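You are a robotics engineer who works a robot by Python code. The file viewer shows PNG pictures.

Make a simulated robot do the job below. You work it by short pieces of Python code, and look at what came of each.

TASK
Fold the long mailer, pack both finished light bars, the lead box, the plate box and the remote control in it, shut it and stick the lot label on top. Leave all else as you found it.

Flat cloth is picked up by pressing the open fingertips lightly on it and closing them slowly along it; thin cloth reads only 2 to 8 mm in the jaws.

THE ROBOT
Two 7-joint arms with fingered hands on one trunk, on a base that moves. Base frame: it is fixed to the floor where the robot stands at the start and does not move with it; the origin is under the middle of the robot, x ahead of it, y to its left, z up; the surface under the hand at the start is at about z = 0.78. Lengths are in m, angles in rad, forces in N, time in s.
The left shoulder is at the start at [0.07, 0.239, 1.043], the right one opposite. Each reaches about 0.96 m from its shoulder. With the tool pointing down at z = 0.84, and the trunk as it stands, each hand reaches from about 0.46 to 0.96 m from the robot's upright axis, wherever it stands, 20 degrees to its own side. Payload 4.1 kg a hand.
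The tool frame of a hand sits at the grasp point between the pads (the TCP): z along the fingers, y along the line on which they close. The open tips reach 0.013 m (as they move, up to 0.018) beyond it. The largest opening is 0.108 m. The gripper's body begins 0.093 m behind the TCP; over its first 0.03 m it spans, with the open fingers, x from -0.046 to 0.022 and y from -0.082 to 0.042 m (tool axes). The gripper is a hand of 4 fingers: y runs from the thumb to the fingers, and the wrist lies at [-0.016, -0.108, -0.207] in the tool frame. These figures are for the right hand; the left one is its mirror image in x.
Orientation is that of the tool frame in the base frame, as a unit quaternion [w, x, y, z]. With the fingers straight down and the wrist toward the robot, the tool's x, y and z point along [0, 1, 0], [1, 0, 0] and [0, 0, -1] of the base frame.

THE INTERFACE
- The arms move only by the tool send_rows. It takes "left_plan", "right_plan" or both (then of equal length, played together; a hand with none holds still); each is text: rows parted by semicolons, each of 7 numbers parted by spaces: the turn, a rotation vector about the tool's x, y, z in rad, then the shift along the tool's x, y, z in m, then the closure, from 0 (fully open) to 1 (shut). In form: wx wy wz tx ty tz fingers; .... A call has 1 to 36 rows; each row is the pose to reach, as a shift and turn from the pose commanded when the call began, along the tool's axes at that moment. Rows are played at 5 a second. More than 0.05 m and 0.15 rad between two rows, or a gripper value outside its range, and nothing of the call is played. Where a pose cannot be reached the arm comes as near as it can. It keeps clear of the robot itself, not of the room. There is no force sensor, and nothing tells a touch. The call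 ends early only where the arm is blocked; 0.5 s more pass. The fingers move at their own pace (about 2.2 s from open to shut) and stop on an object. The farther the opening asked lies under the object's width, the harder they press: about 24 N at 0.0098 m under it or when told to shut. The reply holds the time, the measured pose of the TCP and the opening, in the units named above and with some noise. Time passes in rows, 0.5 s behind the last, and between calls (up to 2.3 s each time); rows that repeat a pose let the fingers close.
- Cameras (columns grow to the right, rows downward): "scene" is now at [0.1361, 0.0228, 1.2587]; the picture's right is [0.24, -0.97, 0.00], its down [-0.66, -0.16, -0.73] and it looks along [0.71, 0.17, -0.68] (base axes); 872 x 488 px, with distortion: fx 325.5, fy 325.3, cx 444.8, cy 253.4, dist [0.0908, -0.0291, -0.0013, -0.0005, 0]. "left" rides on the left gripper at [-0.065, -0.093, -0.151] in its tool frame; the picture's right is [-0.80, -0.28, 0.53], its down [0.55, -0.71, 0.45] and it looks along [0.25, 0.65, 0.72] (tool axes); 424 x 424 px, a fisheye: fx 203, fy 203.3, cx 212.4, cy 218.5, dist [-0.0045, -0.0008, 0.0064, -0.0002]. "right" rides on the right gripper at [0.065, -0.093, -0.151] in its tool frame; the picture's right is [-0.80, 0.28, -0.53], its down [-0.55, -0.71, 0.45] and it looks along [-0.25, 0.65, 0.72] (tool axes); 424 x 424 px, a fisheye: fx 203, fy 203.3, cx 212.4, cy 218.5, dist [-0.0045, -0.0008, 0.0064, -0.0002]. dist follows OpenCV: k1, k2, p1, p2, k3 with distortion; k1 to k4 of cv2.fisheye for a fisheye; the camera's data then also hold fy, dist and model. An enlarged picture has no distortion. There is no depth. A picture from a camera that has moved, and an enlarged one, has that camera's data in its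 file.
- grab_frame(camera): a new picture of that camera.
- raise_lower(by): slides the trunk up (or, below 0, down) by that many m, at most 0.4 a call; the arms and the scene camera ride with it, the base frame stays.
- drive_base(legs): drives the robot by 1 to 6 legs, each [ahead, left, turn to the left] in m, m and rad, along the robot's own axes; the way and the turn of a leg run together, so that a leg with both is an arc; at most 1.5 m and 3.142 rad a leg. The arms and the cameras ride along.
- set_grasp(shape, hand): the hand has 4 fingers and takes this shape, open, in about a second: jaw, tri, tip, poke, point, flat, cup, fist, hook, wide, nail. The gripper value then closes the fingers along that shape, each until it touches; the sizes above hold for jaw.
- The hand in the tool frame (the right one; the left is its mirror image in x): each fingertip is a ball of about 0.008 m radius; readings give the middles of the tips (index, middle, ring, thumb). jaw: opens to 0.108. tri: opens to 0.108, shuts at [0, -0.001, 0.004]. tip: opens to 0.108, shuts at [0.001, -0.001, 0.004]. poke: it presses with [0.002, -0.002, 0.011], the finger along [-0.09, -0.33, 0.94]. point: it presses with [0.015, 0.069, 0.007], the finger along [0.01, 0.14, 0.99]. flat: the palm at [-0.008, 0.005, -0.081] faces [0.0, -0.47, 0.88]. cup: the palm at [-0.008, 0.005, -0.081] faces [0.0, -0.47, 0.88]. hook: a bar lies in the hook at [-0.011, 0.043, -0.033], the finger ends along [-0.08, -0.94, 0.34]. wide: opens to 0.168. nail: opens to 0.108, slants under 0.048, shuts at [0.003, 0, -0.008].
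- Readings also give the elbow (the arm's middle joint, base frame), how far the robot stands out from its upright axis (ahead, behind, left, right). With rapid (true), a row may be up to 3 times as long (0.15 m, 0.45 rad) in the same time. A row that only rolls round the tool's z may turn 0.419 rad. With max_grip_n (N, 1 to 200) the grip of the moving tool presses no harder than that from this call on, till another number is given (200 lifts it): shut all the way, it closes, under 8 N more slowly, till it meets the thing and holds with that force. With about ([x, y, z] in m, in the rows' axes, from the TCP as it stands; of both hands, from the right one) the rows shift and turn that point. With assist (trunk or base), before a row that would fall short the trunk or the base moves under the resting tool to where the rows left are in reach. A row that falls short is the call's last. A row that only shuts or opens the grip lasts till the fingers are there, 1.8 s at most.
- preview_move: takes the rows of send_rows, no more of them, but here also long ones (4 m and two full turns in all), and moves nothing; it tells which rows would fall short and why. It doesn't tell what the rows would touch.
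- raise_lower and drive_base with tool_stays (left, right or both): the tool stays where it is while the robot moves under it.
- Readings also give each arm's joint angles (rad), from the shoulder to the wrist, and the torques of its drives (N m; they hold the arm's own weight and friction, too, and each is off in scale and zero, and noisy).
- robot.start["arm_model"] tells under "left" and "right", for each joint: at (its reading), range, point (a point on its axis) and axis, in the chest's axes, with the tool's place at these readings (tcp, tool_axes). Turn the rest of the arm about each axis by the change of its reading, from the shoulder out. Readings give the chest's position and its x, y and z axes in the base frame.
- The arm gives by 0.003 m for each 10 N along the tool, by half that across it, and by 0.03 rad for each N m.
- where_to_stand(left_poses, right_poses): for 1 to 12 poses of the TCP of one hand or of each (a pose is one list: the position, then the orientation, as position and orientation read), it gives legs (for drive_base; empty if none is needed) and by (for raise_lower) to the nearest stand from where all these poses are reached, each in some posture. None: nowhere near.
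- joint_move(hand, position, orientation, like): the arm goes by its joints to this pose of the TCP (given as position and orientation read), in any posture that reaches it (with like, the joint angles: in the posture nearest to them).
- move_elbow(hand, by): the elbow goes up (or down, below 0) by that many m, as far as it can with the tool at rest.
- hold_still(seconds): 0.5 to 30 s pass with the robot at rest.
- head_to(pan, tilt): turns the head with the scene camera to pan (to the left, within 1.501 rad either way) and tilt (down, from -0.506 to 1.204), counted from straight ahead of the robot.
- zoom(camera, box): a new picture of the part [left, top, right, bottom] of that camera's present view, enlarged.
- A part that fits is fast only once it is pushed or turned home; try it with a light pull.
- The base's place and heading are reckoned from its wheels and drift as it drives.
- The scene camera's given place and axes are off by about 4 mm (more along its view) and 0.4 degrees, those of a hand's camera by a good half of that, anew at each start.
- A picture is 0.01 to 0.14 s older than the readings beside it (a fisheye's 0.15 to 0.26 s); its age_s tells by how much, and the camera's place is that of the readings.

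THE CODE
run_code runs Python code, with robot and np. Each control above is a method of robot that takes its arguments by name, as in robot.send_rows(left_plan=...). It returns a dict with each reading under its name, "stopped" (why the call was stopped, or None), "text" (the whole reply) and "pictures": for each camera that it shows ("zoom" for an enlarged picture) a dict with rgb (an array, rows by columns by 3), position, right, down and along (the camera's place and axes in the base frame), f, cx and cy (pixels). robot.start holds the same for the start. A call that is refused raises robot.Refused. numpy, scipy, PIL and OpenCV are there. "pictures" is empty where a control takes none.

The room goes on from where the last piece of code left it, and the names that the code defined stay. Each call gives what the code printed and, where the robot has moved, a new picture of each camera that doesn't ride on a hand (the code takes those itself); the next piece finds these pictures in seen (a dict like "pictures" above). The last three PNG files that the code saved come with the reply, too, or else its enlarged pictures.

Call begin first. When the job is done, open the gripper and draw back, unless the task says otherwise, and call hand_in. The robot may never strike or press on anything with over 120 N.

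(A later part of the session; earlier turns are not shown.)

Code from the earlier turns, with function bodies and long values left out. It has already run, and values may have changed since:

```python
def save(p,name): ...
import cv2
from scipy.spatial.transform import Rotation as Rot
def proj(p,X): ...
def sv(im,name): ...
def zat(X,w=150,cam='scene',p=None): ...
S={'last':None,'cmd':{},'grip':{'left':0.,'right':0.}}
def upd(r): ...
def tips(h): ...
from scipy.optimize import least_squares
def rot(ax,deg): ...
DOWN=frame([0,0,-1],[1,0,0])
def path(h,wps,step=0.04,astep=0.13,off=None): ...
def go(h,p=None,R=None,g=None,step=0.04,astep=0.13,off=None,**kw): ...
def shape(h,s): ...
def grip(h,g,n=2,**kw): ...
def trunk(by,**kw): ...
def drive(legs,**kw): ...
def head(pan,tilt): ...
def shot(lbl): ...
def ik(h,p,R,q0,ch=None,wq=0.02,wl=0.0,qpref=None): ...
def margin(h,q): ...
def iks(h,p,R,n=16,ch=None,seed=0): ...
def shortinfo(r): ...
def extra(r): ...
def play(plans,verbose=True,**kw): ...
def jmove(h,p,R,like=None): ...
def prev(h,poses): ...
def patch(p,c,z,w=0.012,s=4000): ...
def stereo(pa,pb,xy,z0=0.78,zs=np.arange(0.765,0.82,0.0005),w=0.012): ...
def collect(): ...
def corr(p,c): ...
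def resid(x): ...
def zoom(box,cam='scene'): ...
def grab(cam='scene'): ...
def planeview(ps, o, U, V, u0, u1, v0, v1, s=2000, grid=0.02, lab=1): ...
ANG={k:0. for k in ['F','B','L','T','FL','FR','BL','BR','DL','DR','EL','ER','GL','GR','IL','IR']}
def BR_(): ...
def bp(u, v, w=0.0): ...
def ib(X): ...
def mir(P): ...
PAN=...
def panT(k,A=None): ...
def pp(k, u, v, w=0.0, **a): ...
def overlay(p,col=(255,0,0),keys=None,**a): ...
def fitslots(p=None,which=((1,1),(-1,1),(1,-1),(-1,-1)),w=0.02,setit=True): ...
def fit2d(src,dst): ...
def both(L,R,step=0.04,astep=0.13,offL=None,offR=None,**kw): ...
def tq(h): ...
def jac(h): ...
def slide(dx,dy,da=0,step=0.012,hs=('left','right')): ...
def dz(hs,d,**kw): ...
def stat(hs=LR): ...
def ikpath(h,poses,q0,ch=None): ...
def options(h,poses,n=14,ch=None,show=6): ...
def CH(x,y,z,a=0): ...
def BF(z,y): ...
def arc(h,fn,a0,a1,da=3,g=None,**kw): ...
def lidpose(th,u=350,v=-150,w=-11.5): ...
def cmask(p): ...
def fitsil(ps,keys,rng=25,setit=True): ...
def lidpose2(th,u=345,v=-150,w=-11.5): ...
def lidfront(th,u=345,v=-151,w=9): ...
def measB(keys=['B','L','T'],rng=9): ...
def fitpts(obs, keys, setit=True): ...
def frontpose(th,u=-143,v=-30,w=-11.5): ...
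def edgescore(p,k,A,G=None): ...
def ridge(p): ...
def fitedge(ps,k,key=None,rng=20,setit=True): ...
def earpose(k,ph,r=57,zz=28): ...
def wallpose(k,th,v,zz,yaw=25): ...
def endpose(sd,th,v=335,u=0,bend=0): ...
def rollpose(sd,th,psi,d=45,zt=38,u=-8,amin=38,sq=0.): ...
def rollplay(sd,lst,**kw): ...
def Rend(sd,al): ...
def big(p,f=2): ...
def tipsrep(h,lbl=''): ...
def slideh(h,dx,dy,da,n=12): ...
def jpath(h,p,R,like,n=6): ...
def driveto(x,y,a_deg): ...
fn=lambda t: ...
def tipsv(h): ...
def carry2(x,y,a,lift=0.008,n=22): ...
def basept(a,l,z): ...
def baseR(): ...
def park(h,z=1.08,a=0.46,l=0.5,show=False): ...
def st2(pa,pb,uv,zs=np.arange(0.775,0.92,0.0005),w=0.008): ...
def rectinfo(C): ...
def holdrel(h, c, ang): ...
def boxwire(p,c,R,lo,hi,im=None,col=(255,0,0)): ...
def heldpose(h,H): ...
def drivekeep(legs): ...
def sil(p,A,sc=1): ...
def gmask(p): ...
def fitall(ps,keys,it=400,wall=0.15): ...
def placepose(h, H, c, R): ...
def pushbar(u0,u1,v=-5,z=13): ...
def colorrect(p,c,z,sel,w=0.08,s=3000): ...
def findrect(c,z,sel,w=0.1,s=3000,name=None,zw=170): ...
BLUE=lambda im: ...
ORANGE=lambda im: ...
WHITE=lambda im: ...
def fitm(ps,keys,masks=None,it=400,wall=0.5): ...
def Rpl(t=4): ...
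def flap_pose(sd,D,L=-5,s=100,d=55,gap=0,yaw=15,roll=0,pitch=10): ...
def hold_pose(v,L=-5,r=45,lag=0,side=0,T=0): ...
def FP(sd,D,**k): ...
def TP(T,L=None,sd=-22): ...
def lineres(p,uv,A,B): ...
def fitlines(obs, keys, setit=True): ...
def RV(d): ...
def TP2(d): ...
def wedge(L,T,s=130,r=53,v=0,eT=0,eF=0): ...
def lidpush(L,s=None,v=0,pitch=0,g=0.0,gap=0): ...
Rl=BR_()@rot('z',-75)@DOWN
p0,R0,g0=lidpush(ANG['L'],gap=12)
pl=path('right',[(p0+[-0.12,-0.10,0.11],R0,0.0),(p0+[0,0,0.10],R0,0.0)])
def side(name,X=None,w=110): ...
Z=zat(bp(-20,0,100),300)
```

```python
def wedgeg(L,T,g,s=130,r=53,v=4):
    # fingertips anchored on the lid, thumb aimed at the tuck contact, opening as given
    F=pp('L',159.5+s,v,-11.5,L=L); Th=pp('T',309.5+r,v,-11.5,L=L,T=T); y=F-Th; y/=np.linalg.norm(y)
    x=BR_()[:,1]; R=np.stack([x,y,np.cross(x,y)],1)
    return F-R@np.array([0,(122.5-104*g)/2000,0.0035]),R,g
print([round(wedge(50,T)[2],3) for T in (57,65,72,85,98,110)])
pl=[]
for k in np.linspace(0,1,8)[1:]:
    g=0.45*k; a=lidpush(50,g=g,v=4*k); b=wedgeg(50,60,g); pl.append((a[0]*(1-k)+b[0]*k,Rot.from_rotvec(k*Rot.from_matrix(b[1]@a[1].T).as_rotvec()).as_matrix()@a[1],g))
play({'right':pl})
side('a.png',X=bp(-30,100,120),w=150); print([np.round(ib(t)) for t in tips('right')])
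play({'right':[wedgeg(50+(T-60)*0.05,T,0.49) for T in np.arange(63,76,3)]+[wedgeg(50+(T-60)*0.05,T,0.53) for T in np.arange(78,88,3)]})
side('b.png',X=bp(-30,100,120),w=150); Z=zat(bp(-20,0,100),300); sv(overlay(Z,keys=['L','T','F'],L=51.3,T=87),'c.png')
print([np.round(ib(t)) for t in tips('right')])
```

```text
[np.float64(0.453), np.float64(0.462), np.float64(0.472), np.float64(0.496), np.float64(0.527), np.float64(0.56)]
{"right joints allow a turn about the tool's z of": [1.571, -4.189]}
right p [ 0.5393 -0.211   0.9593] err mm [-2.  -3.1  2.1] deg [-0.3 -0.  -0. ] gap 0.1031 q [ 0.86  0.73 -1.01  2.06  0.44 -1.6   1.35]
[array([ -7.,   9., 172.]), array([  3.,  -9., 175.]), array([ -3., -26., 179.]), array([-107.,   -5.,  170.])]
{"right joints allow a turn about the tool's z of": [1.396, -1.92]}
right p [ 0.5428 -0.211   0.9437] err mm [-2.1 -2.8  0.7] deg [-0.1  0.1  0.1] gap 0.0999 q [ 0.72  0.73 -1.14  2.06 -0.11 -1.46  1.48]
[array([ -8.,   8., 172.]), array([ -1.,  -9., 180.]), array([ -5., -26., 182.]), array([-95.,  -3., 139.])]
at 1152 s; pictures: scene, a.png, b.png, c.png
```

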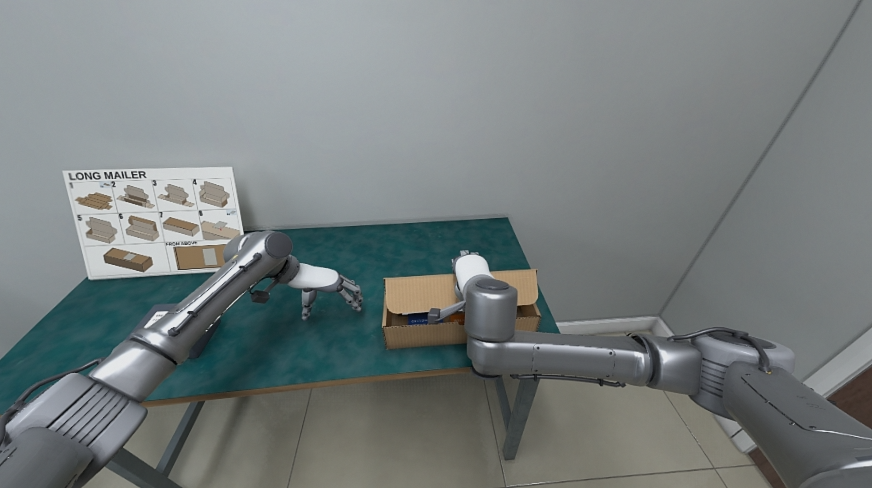

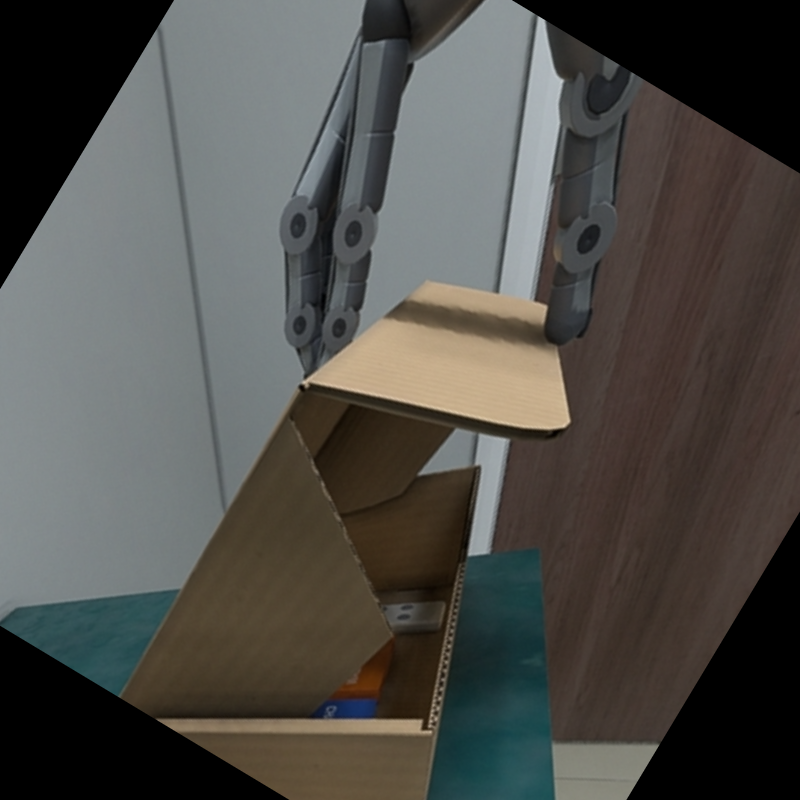

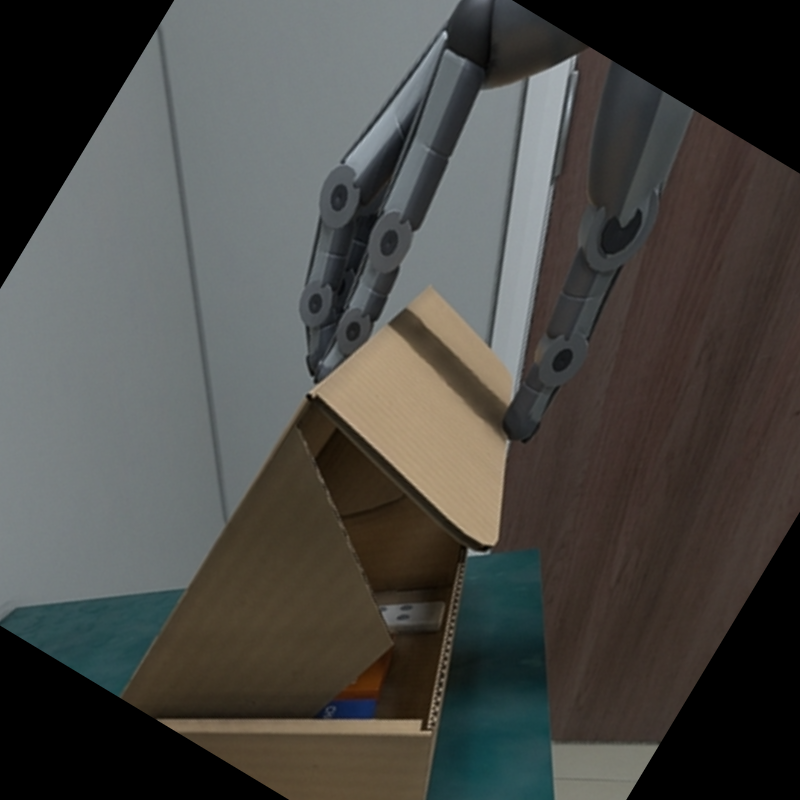

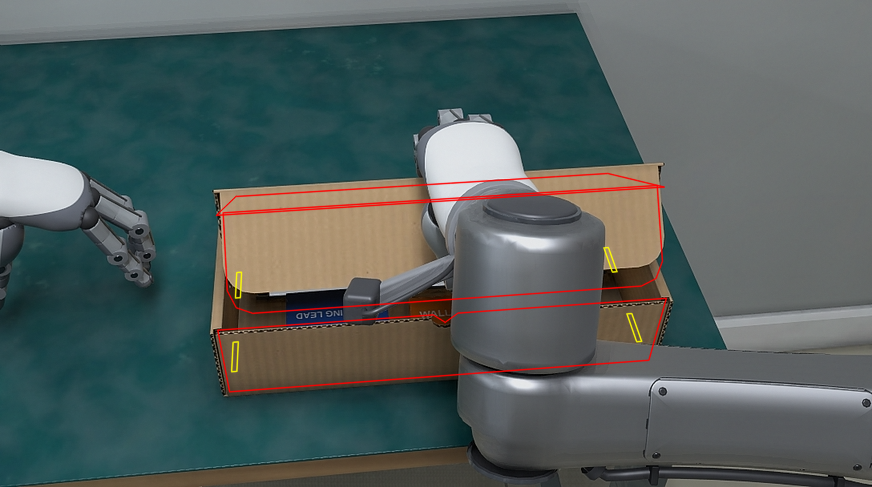

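```python
print(S['last']['right_fingertips'],S['last']['right_finger_gap'],tq('right'))
ANG.update(L=44,T=88)
obs=[(Z,'T',(386,-100,-3),(386,100,-3),[(260,292),(340,287),(640,266)]),
     (Z,'L',(309.5,-100,-3),(309.5,100,-3),[(225,190),(400,180),(650,164)])]
fitlines(obs,['L','T'])
for k in('L','T'):
    R_,t_=panT(k,ANG); print(k,[np.round(R_.T@(ib(t)-t_)-[159.5 if k=='L' else 309.5,0,0]) for t in tips('right')])
```

```text
[[0.0073, 0.0459, 0.0079], [-0.01, 0.0559, 0.0035], [-0.0273, 0.0523, 0.0002], [-0.0043, -0.0469, 0.0035]] 0.0999 [18.45  4.09  8.29  5.29 -1.37  0.52  0.13]
{'L': 45.6, 'T': 95.0} res [-0.1  0.2 -0.1 -0.2  0.4 -0.1]
L [array([124.,   8.,  -7.]), array([124.,  -9., -18.]), array([128., -26., -16.]), array([162.,  -3.,  77.])]
T [array([-3.,  8., 25.]), array([-14.,  -9.,  26.]), array([-13., -26.,  21.]), array([ 77.,  -3., -21.])]
at 1152 s; pictures: none, as the robot has not moved
```

```python
def side(name,X=None,w=150,ov=None,**a):
    X=bp(-30,100,120) if X is None else X
    q=grab('left'); Zq=zat(X,w,cam='left',p=q); a_,b=proj(Zq,[X,X+[0,0,0.02]]); ang=np.degrees(np.arctan2(b[0]-a_[0],a_[1]-b[1]))
    n=Zq['rgb'].shape[0]; M=cv2.getRotationMatrix2D(((n-1)/2,(n-1)/2),ang,800/n); M[:,2]+=400-(n-1)/2
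    im=cv2.warpAffine(Zq['rgb'],M,(800,800),flags=cv2.INTER_CUBIC); Zq['M']=M; Zq['im']=im.copy()
    if ov: im=sideov(Zq,ov,**a)
    sv(im,name); return Zq
def sideov(Zq,keys,**a):
    im=Zq['im'].copy(); M=Zq['M']
    for k in keys:
        P=np.array([pp(k,u,v,**a) for u,v in PAN[k][3]]); uv=proj(Zq,P)@M[:,:2].T+M[:,2]
        cv2.polylines(im,[(uv*16).astype(np.int32)],True,(255,0,0),1,cv2.LINE_AA,4)
    for t in tips('right'):
        uv=proj(Zq,[t])@M[:,:2].T+M[:,2]; cv2.circle(im,tuple(int(x) for x in uv[0]),3,(0,255,0),-1)
    return im
def unrot(Zq,uv): Mi=cv2.invertAffineTransform(Zq['M']); return tuple(Mi[:,:2]@np.array(uv,float)+Mi[:,2])
Zq=side('a.png',ov=['L','T','F','DL'])
```

```text
at 1152 s; pictures: a.png
```

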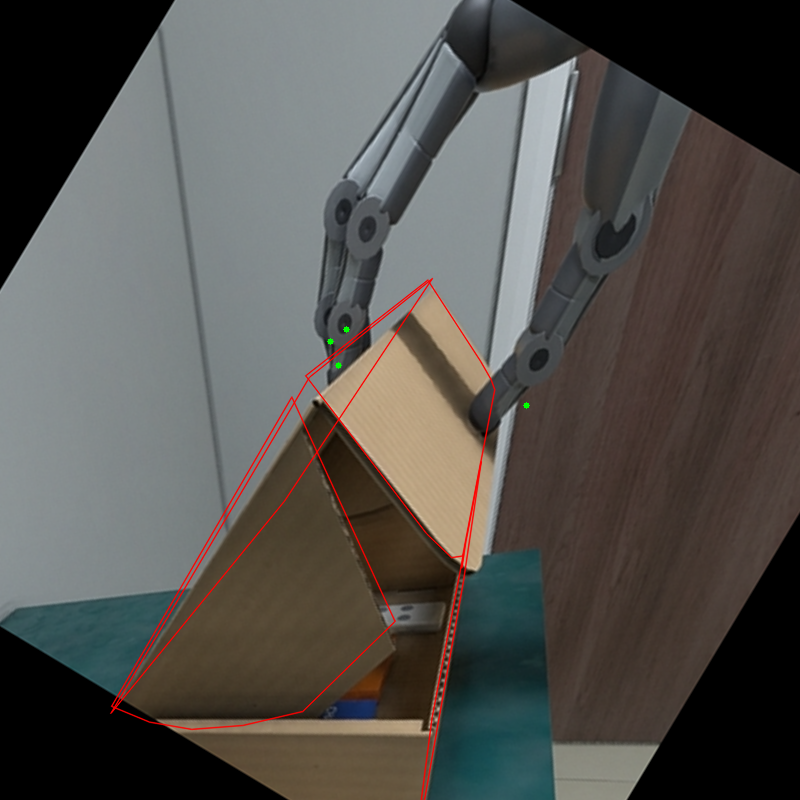

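```python
upd(robot.hold_still(seconds=2))
print(S['last']['right_fingertips'],S['last']['right_finger_gap'],tq('right'))
Zq=side('a.png',ov=['L','T','F','DL']); sv(Zq['im'],'b.png'); Z=zat(bp(-20,0,100),300); save(Z,'c.png')
```

```text
[[0.0097, 0.0308, 0.0042], [-0.0106, 0.034, 0.0041], [-0.0259, 0.031, 0.0006], [-0.0027, -0.0319, 0.0032]] 0.0487 [17.16  4.93  7.83  4.62 -1.19  0.22 -0.01]
at 1154 s; pictures: scene, a.png, b.png, c.png
```

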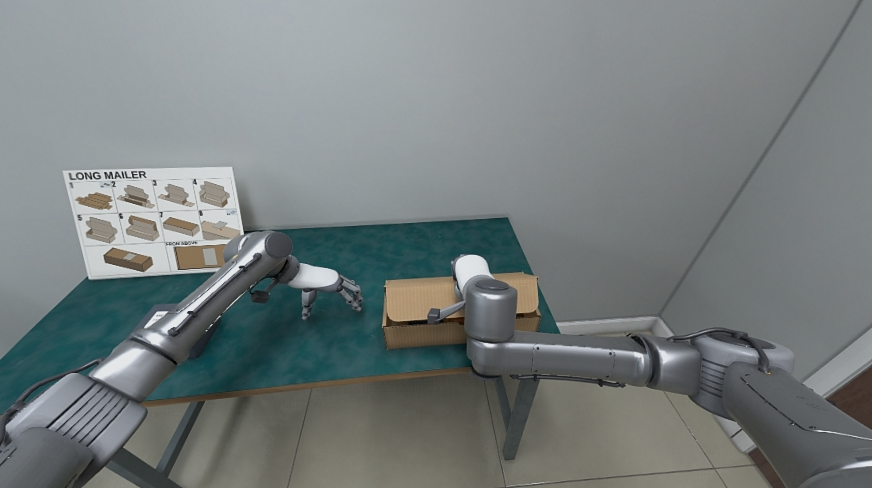

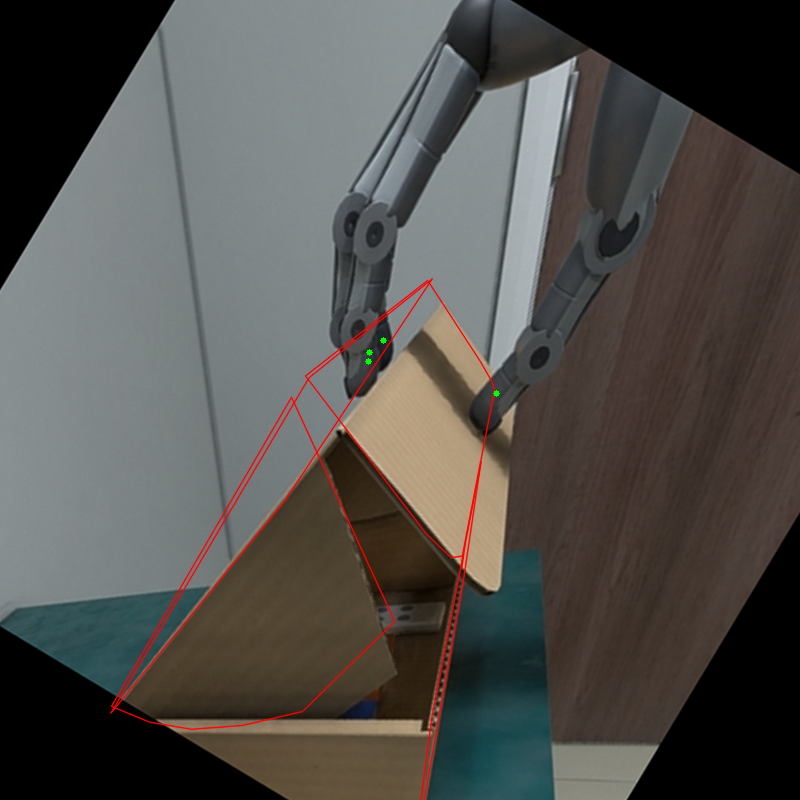

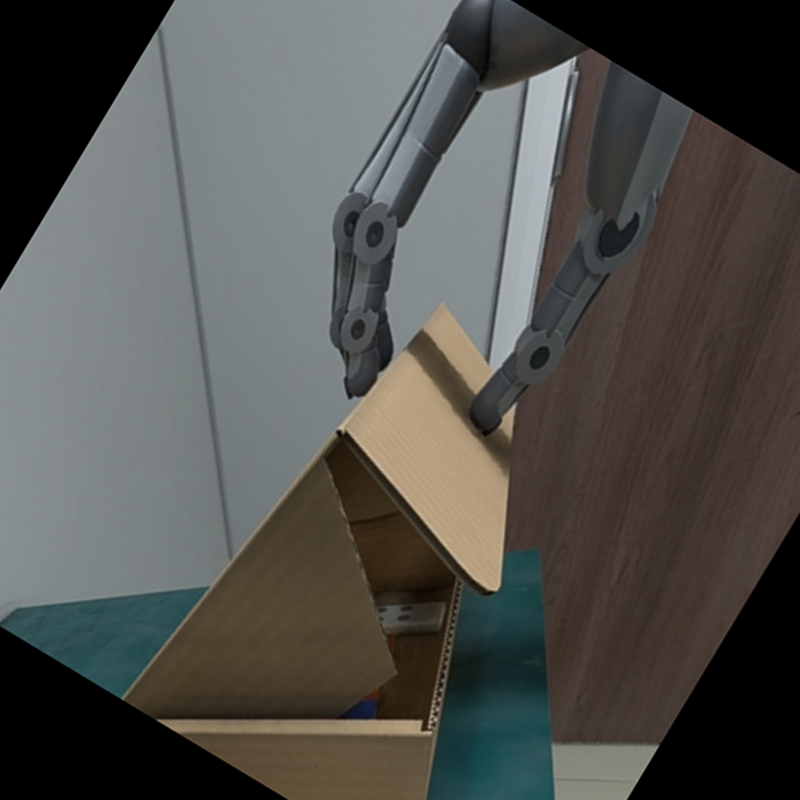

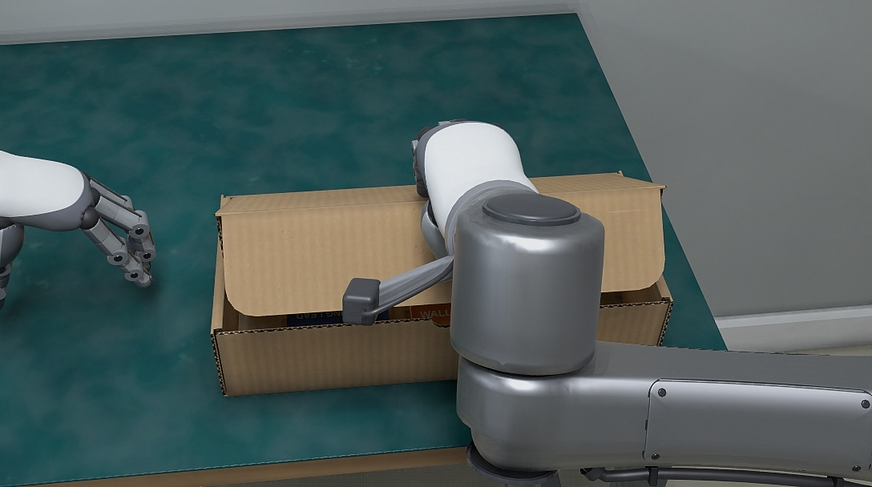

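```python
def state():
    for k in('L','T'):
        R_,t_=panT(k,ANG); print(k,[np.round(R_.T@(ib(t)-t_)-[159.5 if k=='L' else 309.5,0,0]) for t in (tips('right')[:3] if k=='L' else tips('right')[3:])])
    print('tuck tip outer',np.round(ib(pp('T',386,0,-3)),1),'wall inner top',np.round(ib(pp('F',-159.5,0,0)),1))
ANG.update(L=51,T=88)
obs=[(Z,'T',(386,-100,-3),(386,100,-3),[(250,316),(340,311),(620,292)]),
     (Z,'L',(309.5,-100,-1.5),(309.5,100,-1.5),[(222,211),(400,202),(662,186)])]
fitlines(obs,['L','T']); state()
play({'right':[wedgeg(51.3,T,0.53) for T in np.arange(89,101,2.2)]})
upd(robot.hold_still(seconds=1)); print(S['last']['right_fingertips'])
Zq=side('a.png'); Z=zat(bp(-20,0,100),300); save(Z,'c.png')
```

```text
{'L': 51.6, 'T': 78.6} res [ 0.1  1.   1.5 -2.  -0.4 -0.1]
L [array([133.,  12., -10.]), array([132.,  -8., -13.]), array([136., -23., -12.])]
T [array([48., -0., -6.])]
tuck tip outer [-100.7    0.   126. ] wall inner top [-75.7  -0.   81.5]
{"right joints allow a turn about the tool's z of": [1.745, -6.283]}
right p [ 0.5453 -0.21    0.9403] err mm [-1.9 -1.6  2.5] deg [ 0.1  0.5 -0.1] gap 0.0507 q [ 0.68  0.72 -1.2   2.01 -0.35 -1.4   1.56]
[[0.0091, 0.0327, 0.0049], [-0.0103, 0.0332, 0.0036], [-0.0267, 0.0343, 0.0004], [-0.0017, -0.0339, 0.0021]]
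at 1157 s; pictures: scene, a.png, c.png
```

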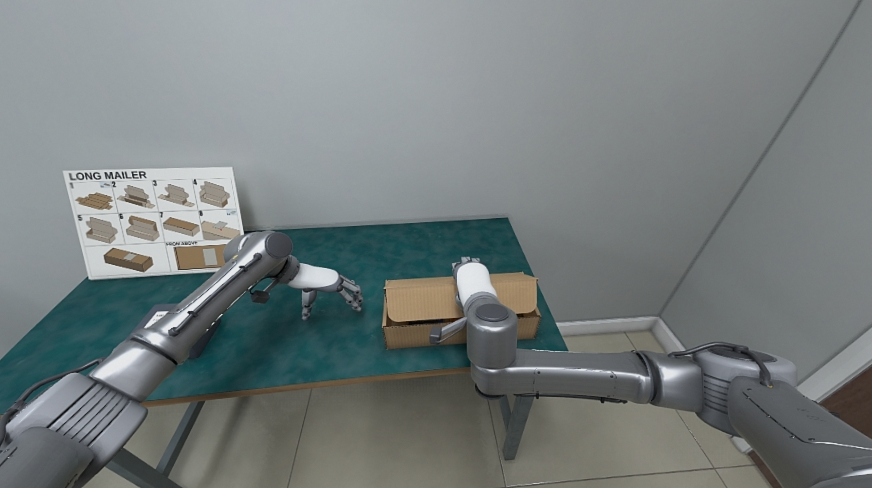

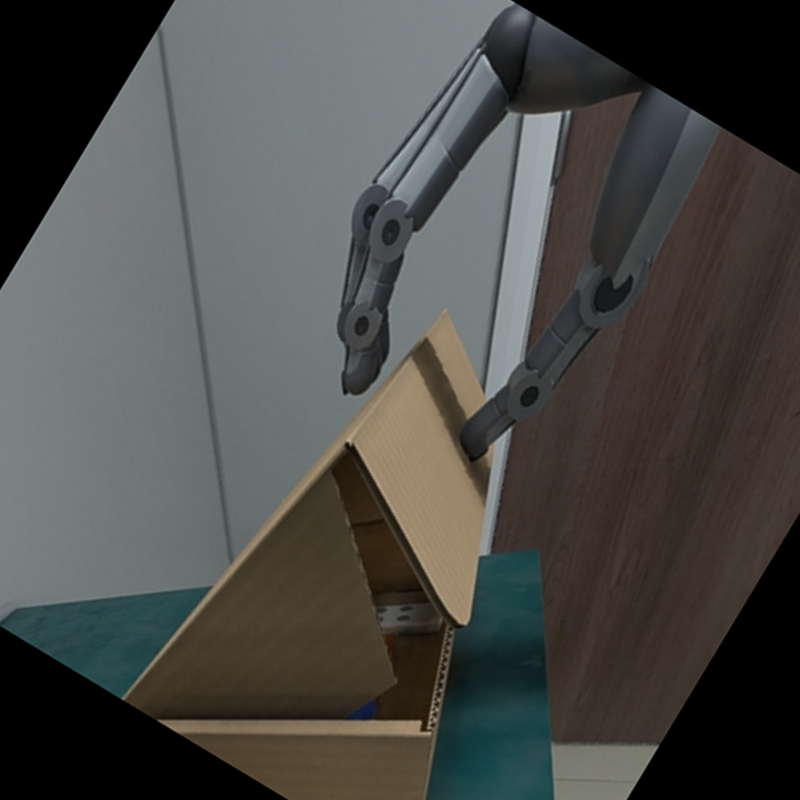

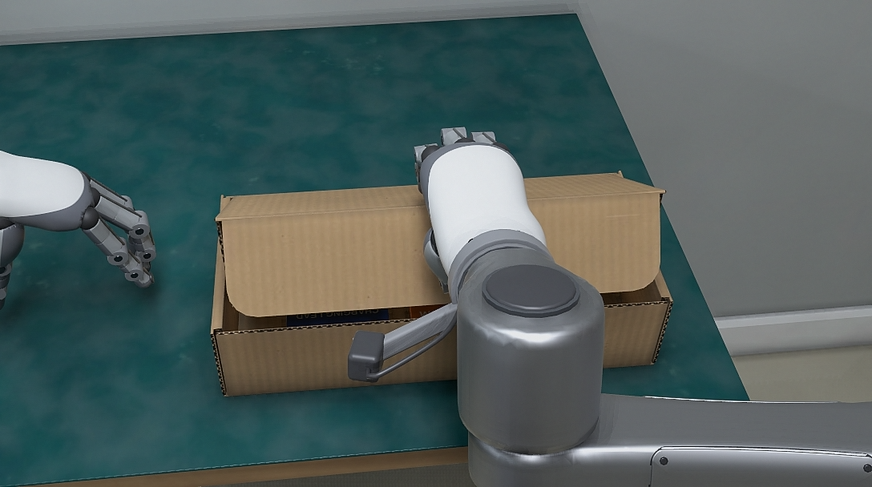

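```python
def camadj(p,x):
    q=dict(p); Rm=Rot.from_rotvec(np.array(x[:3])).as_matrix()
    for k in('right','down','along'): q[k]=Rm@np.array(p[k])
    q['position']=np.array(p['position'])+np.array(x[3:]); return q
def P2(p,X): return (proj(p,[X])@p['M'][:,:2].T+p['M'][:,2])[0]
tp=tips('right')
def f(x):
    q=camadj(Zq,x); e=[]
    e+=list(P2(q,pp('F',-159.5,180,-1.5))-[431,730])+list(P2(q,pp('F',-159.5,-180,-1.5))-[478,467])
    e+=[4*lineres(q,unrot(q,uv),bp(-50,175,83),bp(50,175,83)) for uv in[(170,720),(415,721)]]
    e+=list(0.7*(P2(q,tp[0])-[358,378]))+list(0.7*(P2(q,tp[3])-[476,439]))
    return np.r_[e,x[:3]/0.02*2,x[3:]/0.003*2]
s=least_squares(f,np.zeros(6),x_scale=0.01); XS=s.x; print(np.degrees(XS[:3]),XS[3:]*1000,np.round(f(XS),1))
def fitside(Zq,pts,Z=None,obs=(),keys=('B','L','T')):
    q=camadj(Zq,XS); A0=dict(ANG)
    def g(x):
        for k,v in zip(keys,x): ANG[k]=float(A0[k]+v)
        e=[]
        for k,c,uv in pts: e+=list((P2(q,pp(k,*c))-uv)/4)
        e+=[lineres(p,uv,pp(k,*a),pp(k,*b)) for p,k,a,b,uvs in obs for uv in uvs]
        return np.r_[e,0.01*x]
    s=least_squares(g,np.zeros(len(keys))); e=g(s.x); print({k:round(ANG[k],1) for k in keys},np.round(e[:-len(keys)],1)); return q
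ANG.update(L=54,T=90)
obs=[(Z,'T',(386,-100,-3),(386,100,-3),[(250,317),(340,312),(620,293)]),(Z,'L',(309.5,-100,-1.5),(309.5,100,-1.5),[(222,219),(400,208),(660,191)])]
q=fitside(Zq,[('L',(309.5,172,-1.5),(349,445)),('L',(309.5,-172,-3),(445,310)),('T',(386,152,-1.5),(463,626))],obs=obs); state()
sv(sideov(q,['L','T','F','DL']),'a.png')
```

```text
[ 0.0998  0.2584 -0.2639] [ 0.0214 -1.4383  5.1876] [-1.6  0.2 -1.2  2.6 -1.4  1.9  1.  -0.3  2.8 -2.7  0.2  0.5 -0.5  0.  -1.   3.5]
{'B': 91.7, 'L': 51.1, 'T': 95.3} [ 0.4  0.6 -0.1  0.   1.5  0.6  0.1  1.1  1.6 -0.4 -0.2 -0.6]
L [array([129.,  11., -15.]), array([131.,  -8., -16.]), array([133., -25., -18.])]
T [array([ 48.,   0., -11.])]
tuck tip outer [-87.1  -0.  108.2] wall inner top [-75.7  -0.   81.5]
at 1157 s; pictures: a.png
```

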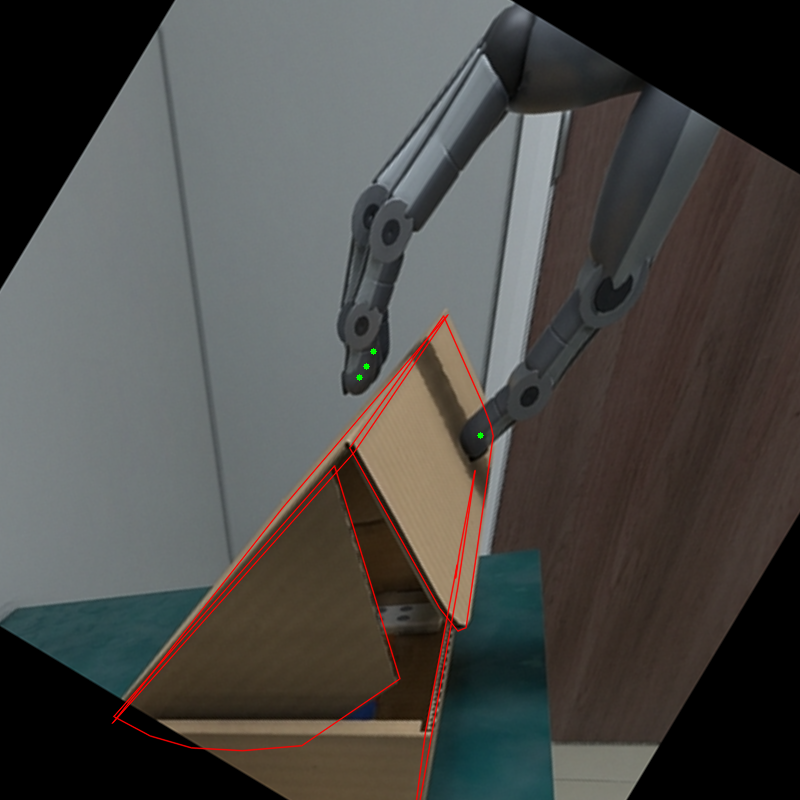

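```python
THB=np.array([-0.0017,-0.0339,0.0021])
def wedgeT(L,T,r=48,off=np.zeros(3)):
    F=pp('L',159.5+130,1,-15,L=L); Th=pp('T',309.5+r,1,-11,L=L,T=T); y=F-Th; y/=np.linalg.norm(y)
    x=BR_()[:,1]; R=np.stack([x,y,np.cross(x,y)],1); return Th-R@THB+off,R,0.53
def Tfor(L,u):
    from scipy.optimize import brentq
    return brentq(lambda T:ib(pp('T',386,0,-3,L=L,T=T))[0]-u,60,140)
for L in (52,54,56,58,60,62,64): T=Tfor(L,-71.5); print(L,round(T,1),np.round(ib(pp('T',386,0,-3,L=L,T=T)),1),np.round(ib(pp('T',309.5+48,0,-11,L=L,T=T)),1))
OFF=S['cmd']['right'][0]-wedgeT(51.1,95.3)[0]; print(OFF*1000,np.degrees(Rot.from_matrix(S['cmd']['right'][1]@wedgeT(51.1,95.3)[1].T).as_rotvec()))
T1=Tfor(53,-71.5)
play({'right':[wedgeT(51.1+1.9*k,95.3+(T1-95.3)*k,off=OFF) for k in np.linspace(0,1,9)[1:]]})
upd(robot.hold_still(seconds=0.5))
ANG.update(L=53,T=T1)
Zq=side('a.png'); sv(sideov(camadj(Zq,XS),['L','T','F']),'b.png'); Z=zat(bp(-20,0,100),300); sv(overlay(Z,keys=['L','T','F']),'c.png'); state()
```

```text
52 108.6 [-71.5  -0.   98. ] [-70.4  -0.  127.5]
54 109.0 [-71.5   0.   92.7] [-71.7  -0.  122.3]
56 109.2 [-71.5  -0.   87.6] [-72.8   0.  117.1]
58 109.3 [-71.5   0.   82.4] [-73.9   0.  111.9]
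60 109.2 [-71.5   0.   77.4] [-74.9  -0.  106.8]
62 109.1 [-71.5   0.   72.3] [-75.8   0.  101.6]
64 108.8 [-71.5  -0.   67.3] [-76.7  -0.   96.4]
[ 1.8419  1.1579 -0.9456] [-0.2103 -2.6505 -0.    ]
{"right joints allow a turn about the tool's z of": [1.92, -6.283]}
right p [ 0.5485 -0.2097  0.9334] err mm [-2.1 -1.1  2. ] deg [-0.1  0.3  0.1] gap 0.0514 q [ 0.62  0.7  -1.23  1.93 -0.6  -1.35  1.66]
L [array([127.,  12., -18.]), array([128.,  -7., -19.]), array([131., -24., -21.])]
T [array([ 47.,   1., -12.])]
tuck tip outer [-71.5  -0.   95.3] wall inner top [-75.7  -0.   81.5]
at 1159 s; pictures: scene, a.png, b.png, c.png
```

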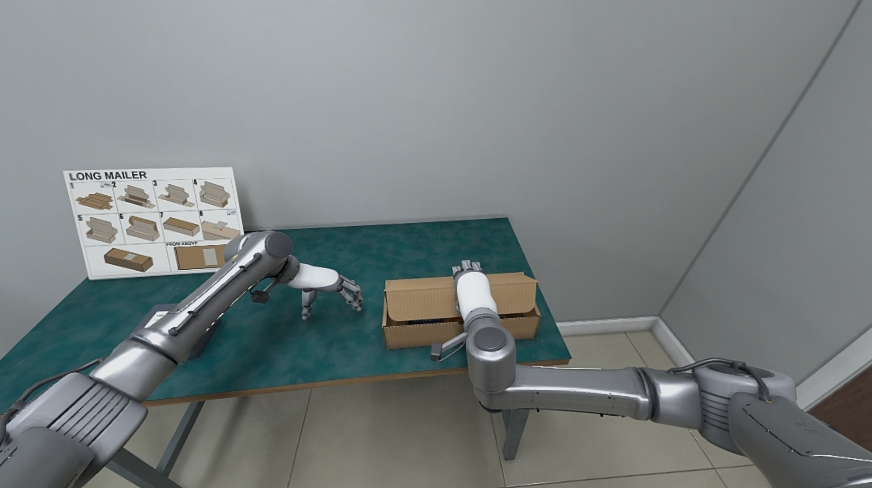

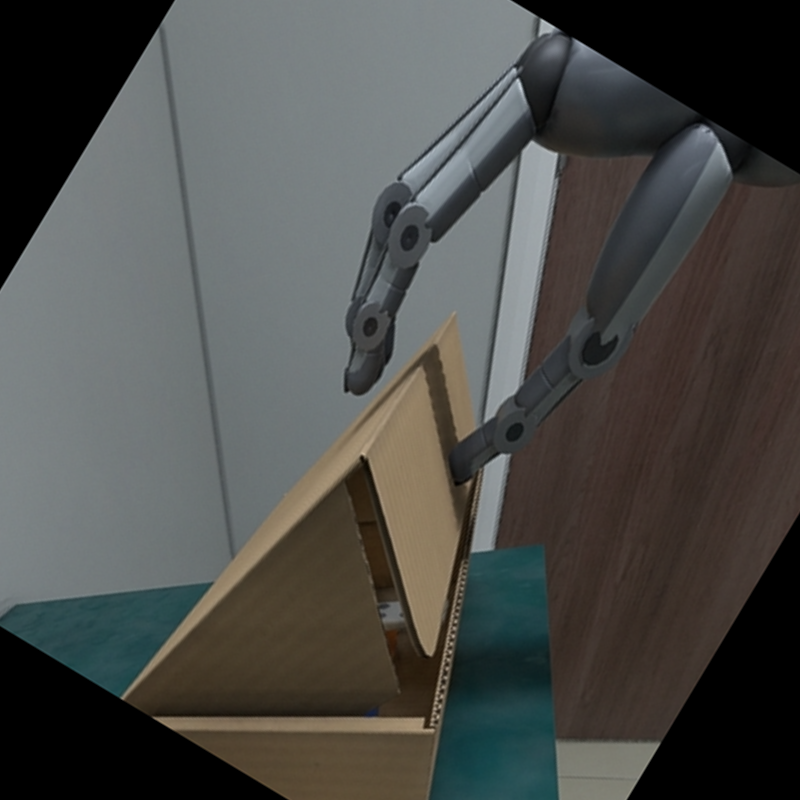

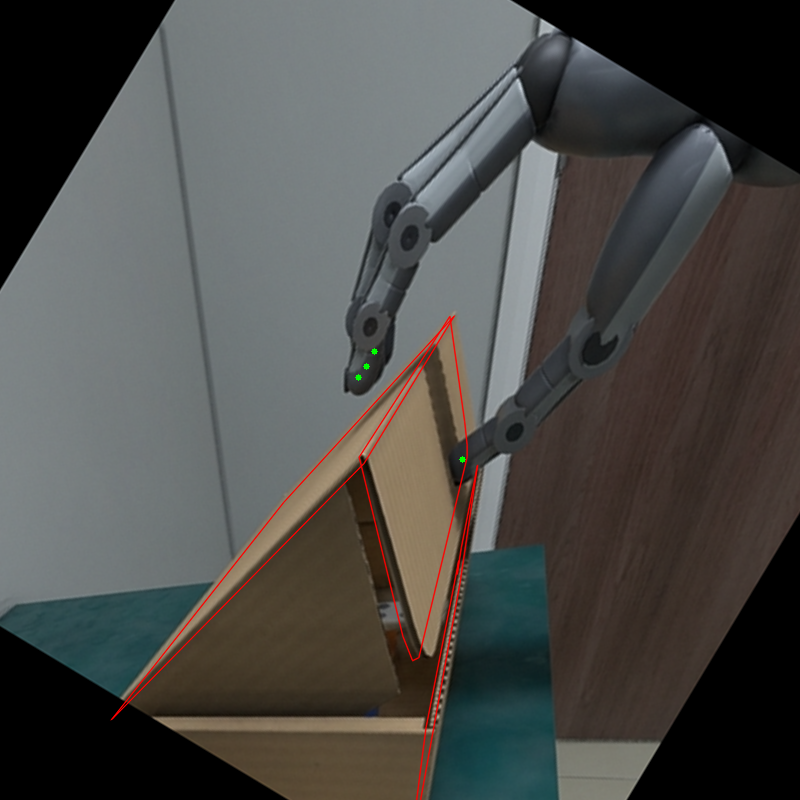

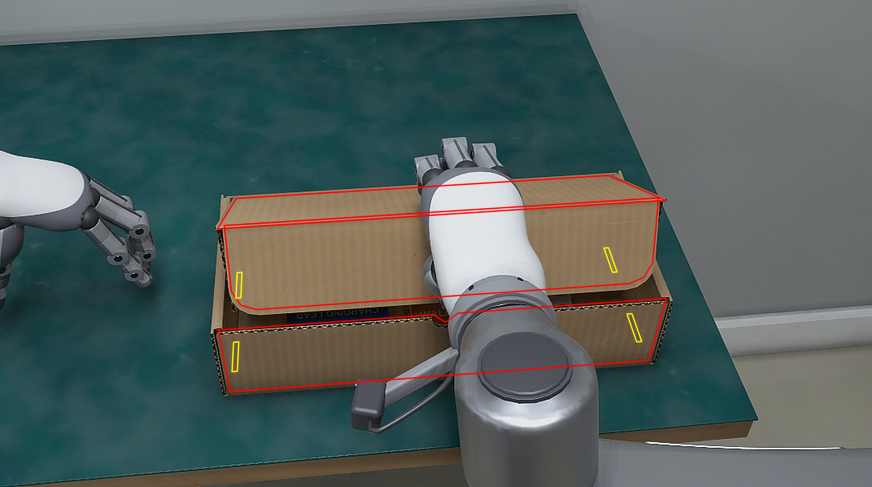

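```python
pl=[wedgeT(53,Tfor(53,-69.8),off=OFF)]+[wedgeT(L,Tfor(L,-69.8),off=OFF) for L in np.arange(54,60.1,0.75)]
play({'right':pl}); ANG.update(L=60,T=Tfor(60,-69.8))
Zq=side('a.png'); Z=zat(bp(-20,0,100),300); save(Z,'c.png'); state(); print(tq('right'))
```

```text
{"right joints allow a turn about the tool's z of": [2.269, -2.443]}
right p [ 0.5411 -0.2101  0.9174] err mm [-2.9 -2.   1.4] deg [ 0.  -0.1  0.1] gap 0.0513 q [ 0.58  0.68 -1.27  1.82 -0.84 -1.32  1.8 ]
L [array([128.,  11., -18.]), array([129.,  -8., -19.]), array([132., -25., -20.])]
T [array([ 48.,   0., -12.])]
tuck tip outer [-69.8  -0.   77.1] wall inner top [-75.7  -0.   81.5]
[15.34  4.67  7.61  5.26 -0.61  0.11  0.06]
at 1162 s; pictures: scene, a.png, c.png
```

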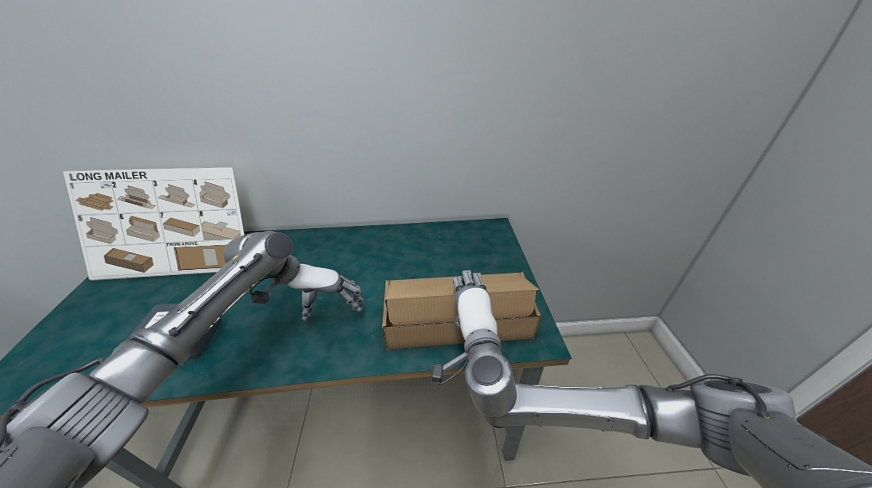

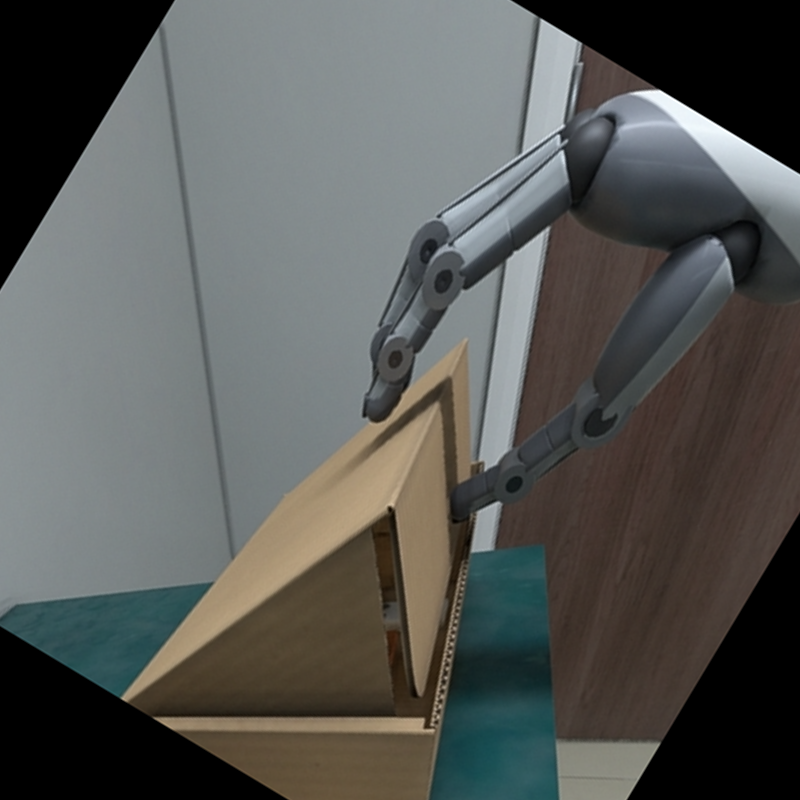

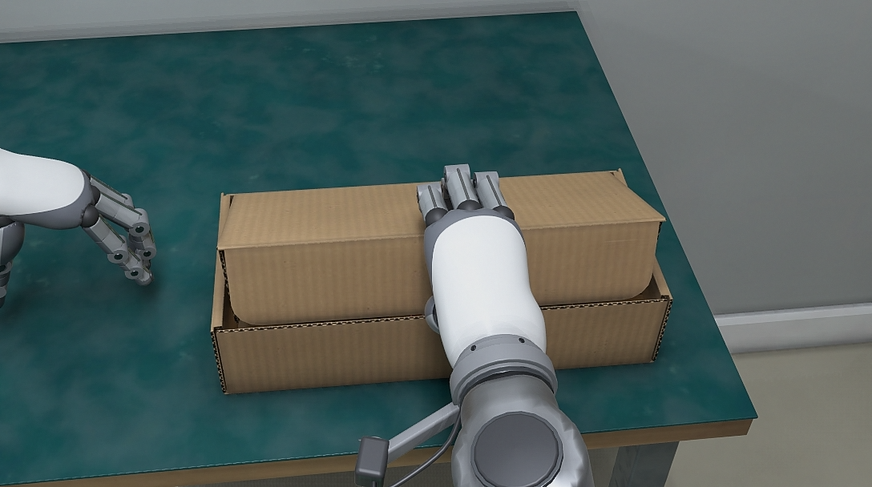

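```python
pl=[wedgeT(L,Tfor(L,-70.5),off=OFF) for L in np.arange(60.75,65.6,0.75)]
play({'right':pl}); ANG.update(L=65.25,T=Tfor(65.25,-70.5))
Zq=side('a.png'); Z=zat(bp(-20,0,100),300); save(Z,'c.png'); state(); print(tq('right'),[np.round(ib(t)) for t in tips('right')])
```

```text
{"right joints allow a turn about the tool's z of": [2.094, -2.618]}
right p [ 0.5379 -0.2103  0.9047] err mm [-1.3 -2.6  0.7] deg [-0.2  0.3 -0.1] gap 0.0508 q [ 0.56  0.67 -1.31  1.76 -0.95 -1.34  1.87]
L [array([126.,  11., -18.]), array([127.,  -9., -18.]), array([130., -25., -20.])]
T [array([ 48.,  -2., -10.])]
tuck tip outer [-70.5   0.   64.1] wall inner top [-75.7  -0.   81.5]
[15.    3.83  7.46  5.5  -0.64 -0.17  0.12] [array([-35.,  11., 146.]), array([-36.,  -9., 147.]), array([-38., -25., 150.]), array([-75.,  -2.,  93.])]
at 1164 s; pictures: scene, a.png, c.png
```

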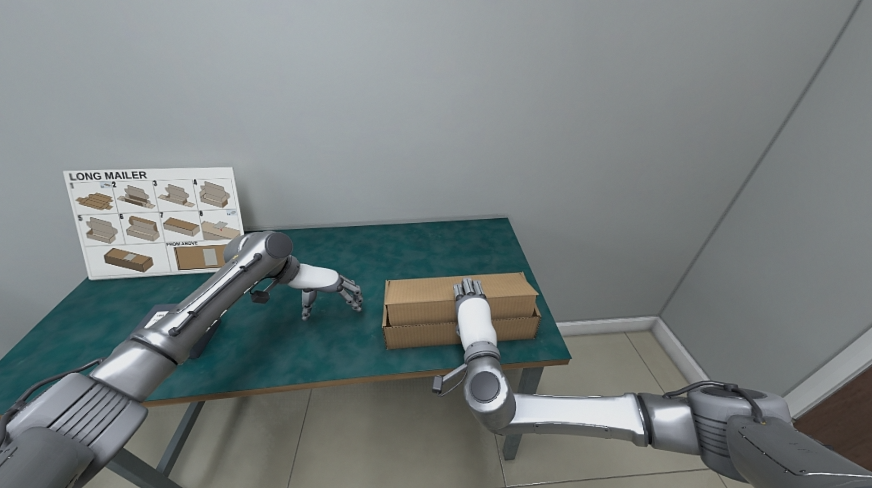

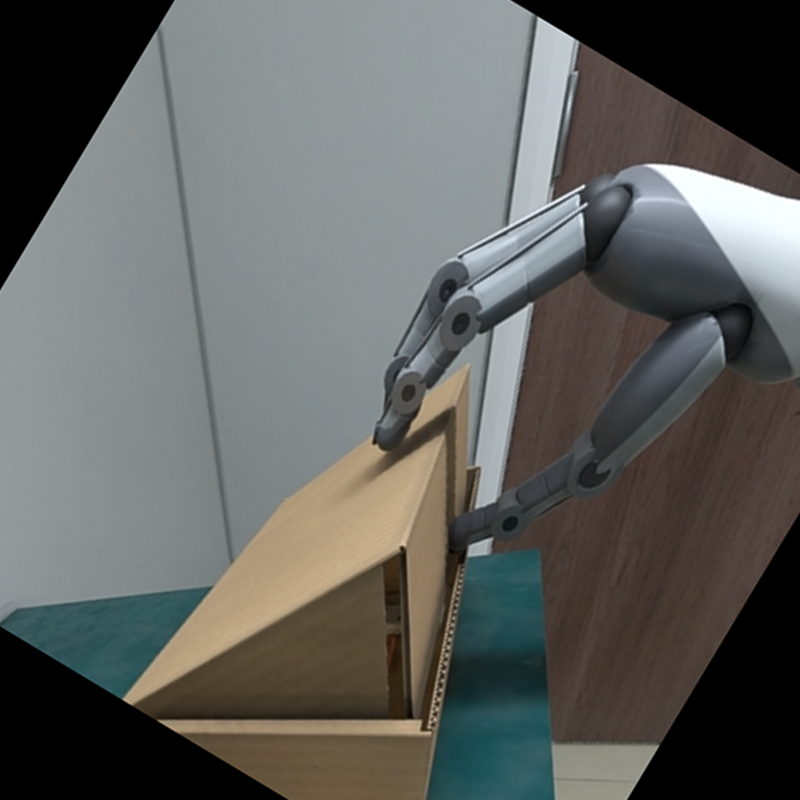

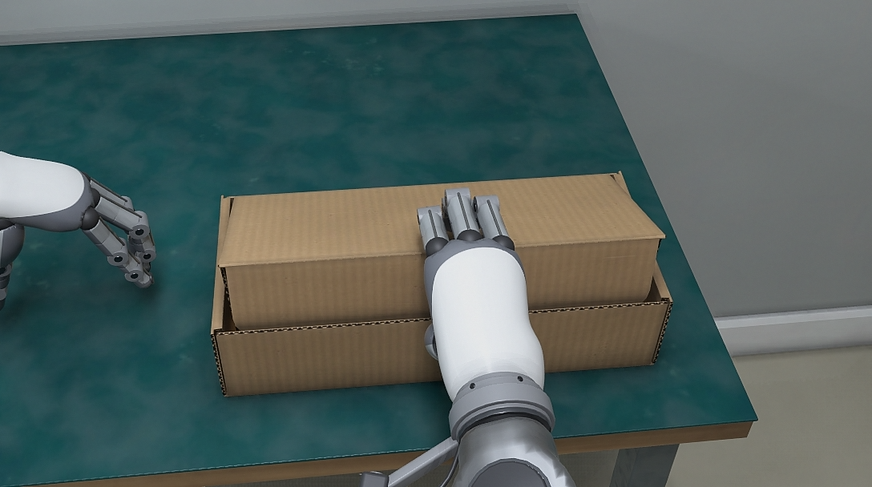

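```python
def lp(Ltot,B,s,pitch,gap=0,v=1,g=0.53):
    F=pp('L',159.5+s,v,-11.5-gap,L=Ltot+90-B,B=B); a=np.radians(pitch); R=BF([np.sin(a),0,-np.cos(a)],[np.cos(a),0,np.sin(a)])
    return F-R@np.array([0,0.033,0.004]),R,g
Rc=S['cmd']['right'][1]; zc=BR_().T@Rc[:,2]; p0=np.degrees(np.arctan2(zc[0],-zc[2])); print(p0)
pl=[lp(67,91.7,126.5-4*k,p0+(25-p0)*k,gap=6*max(0,1-4*k)) for k in np.linspace(0,1,11)[1:]]
print(np.round(ib(S['cmd']['right'][0])),np.round(ib(pl[0][0])))
play({'right':pl})
side('a.png'); print([np.round(ib(t)) for t in tips('right')])
play({'right':[lp(L,91.7-(L-67)*0.06,122.5,25-(L-67)*0.5) for L in np.arange(68.5,82.1,1.5)]})
side('b.png'); Z=zat(bp(-20,0,80),300); save(Z,'c.png'); print(tq('right'),[np.round(ib(t)) for t in tips('right')])
```

```text
54.9369967777796
[-57.   4. 121.] [-60.   1. 120.]
{"right joints allow a turn about the tool's z of": [1.571, -2.094]}
right p [ 0.5282 -0.2109  0.9115] err mm [-1.4 -0.9  0.3] deg [-0.  -0.2  0.1] gap 0.0508 q [ 0.66  0.72 -1.19  2.04 -0.23 -1.42  1.53]
[array([-35.,   8., 138.]), array([-36., -10., 140.]), array([-37., -27., 143.]), array([-97.,  -3., 112.])]
{"right joints allow a turn about the tool's z of": [1.396, -1.92]}
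right p [ 0.52   -0.2117  0.8858] err mm [ 1.2 -2.6  0.5] deg [ 0.  -0.2  0.2] gap 0.0503 q [ 0.66  0.72 -1.17  2.04 -0.09 -1.43  1.49]
[15.66  3.12  6.98  6.3  -0.89  0.39  0.03] [array([-44.,   7., 110.]), array([-43., -10., 109.]), array([-43., -28., 113.]), array([-107.,   -4.,   90.])]
at 1169 s; pictures: scene, a.png, b.png, c.png
```

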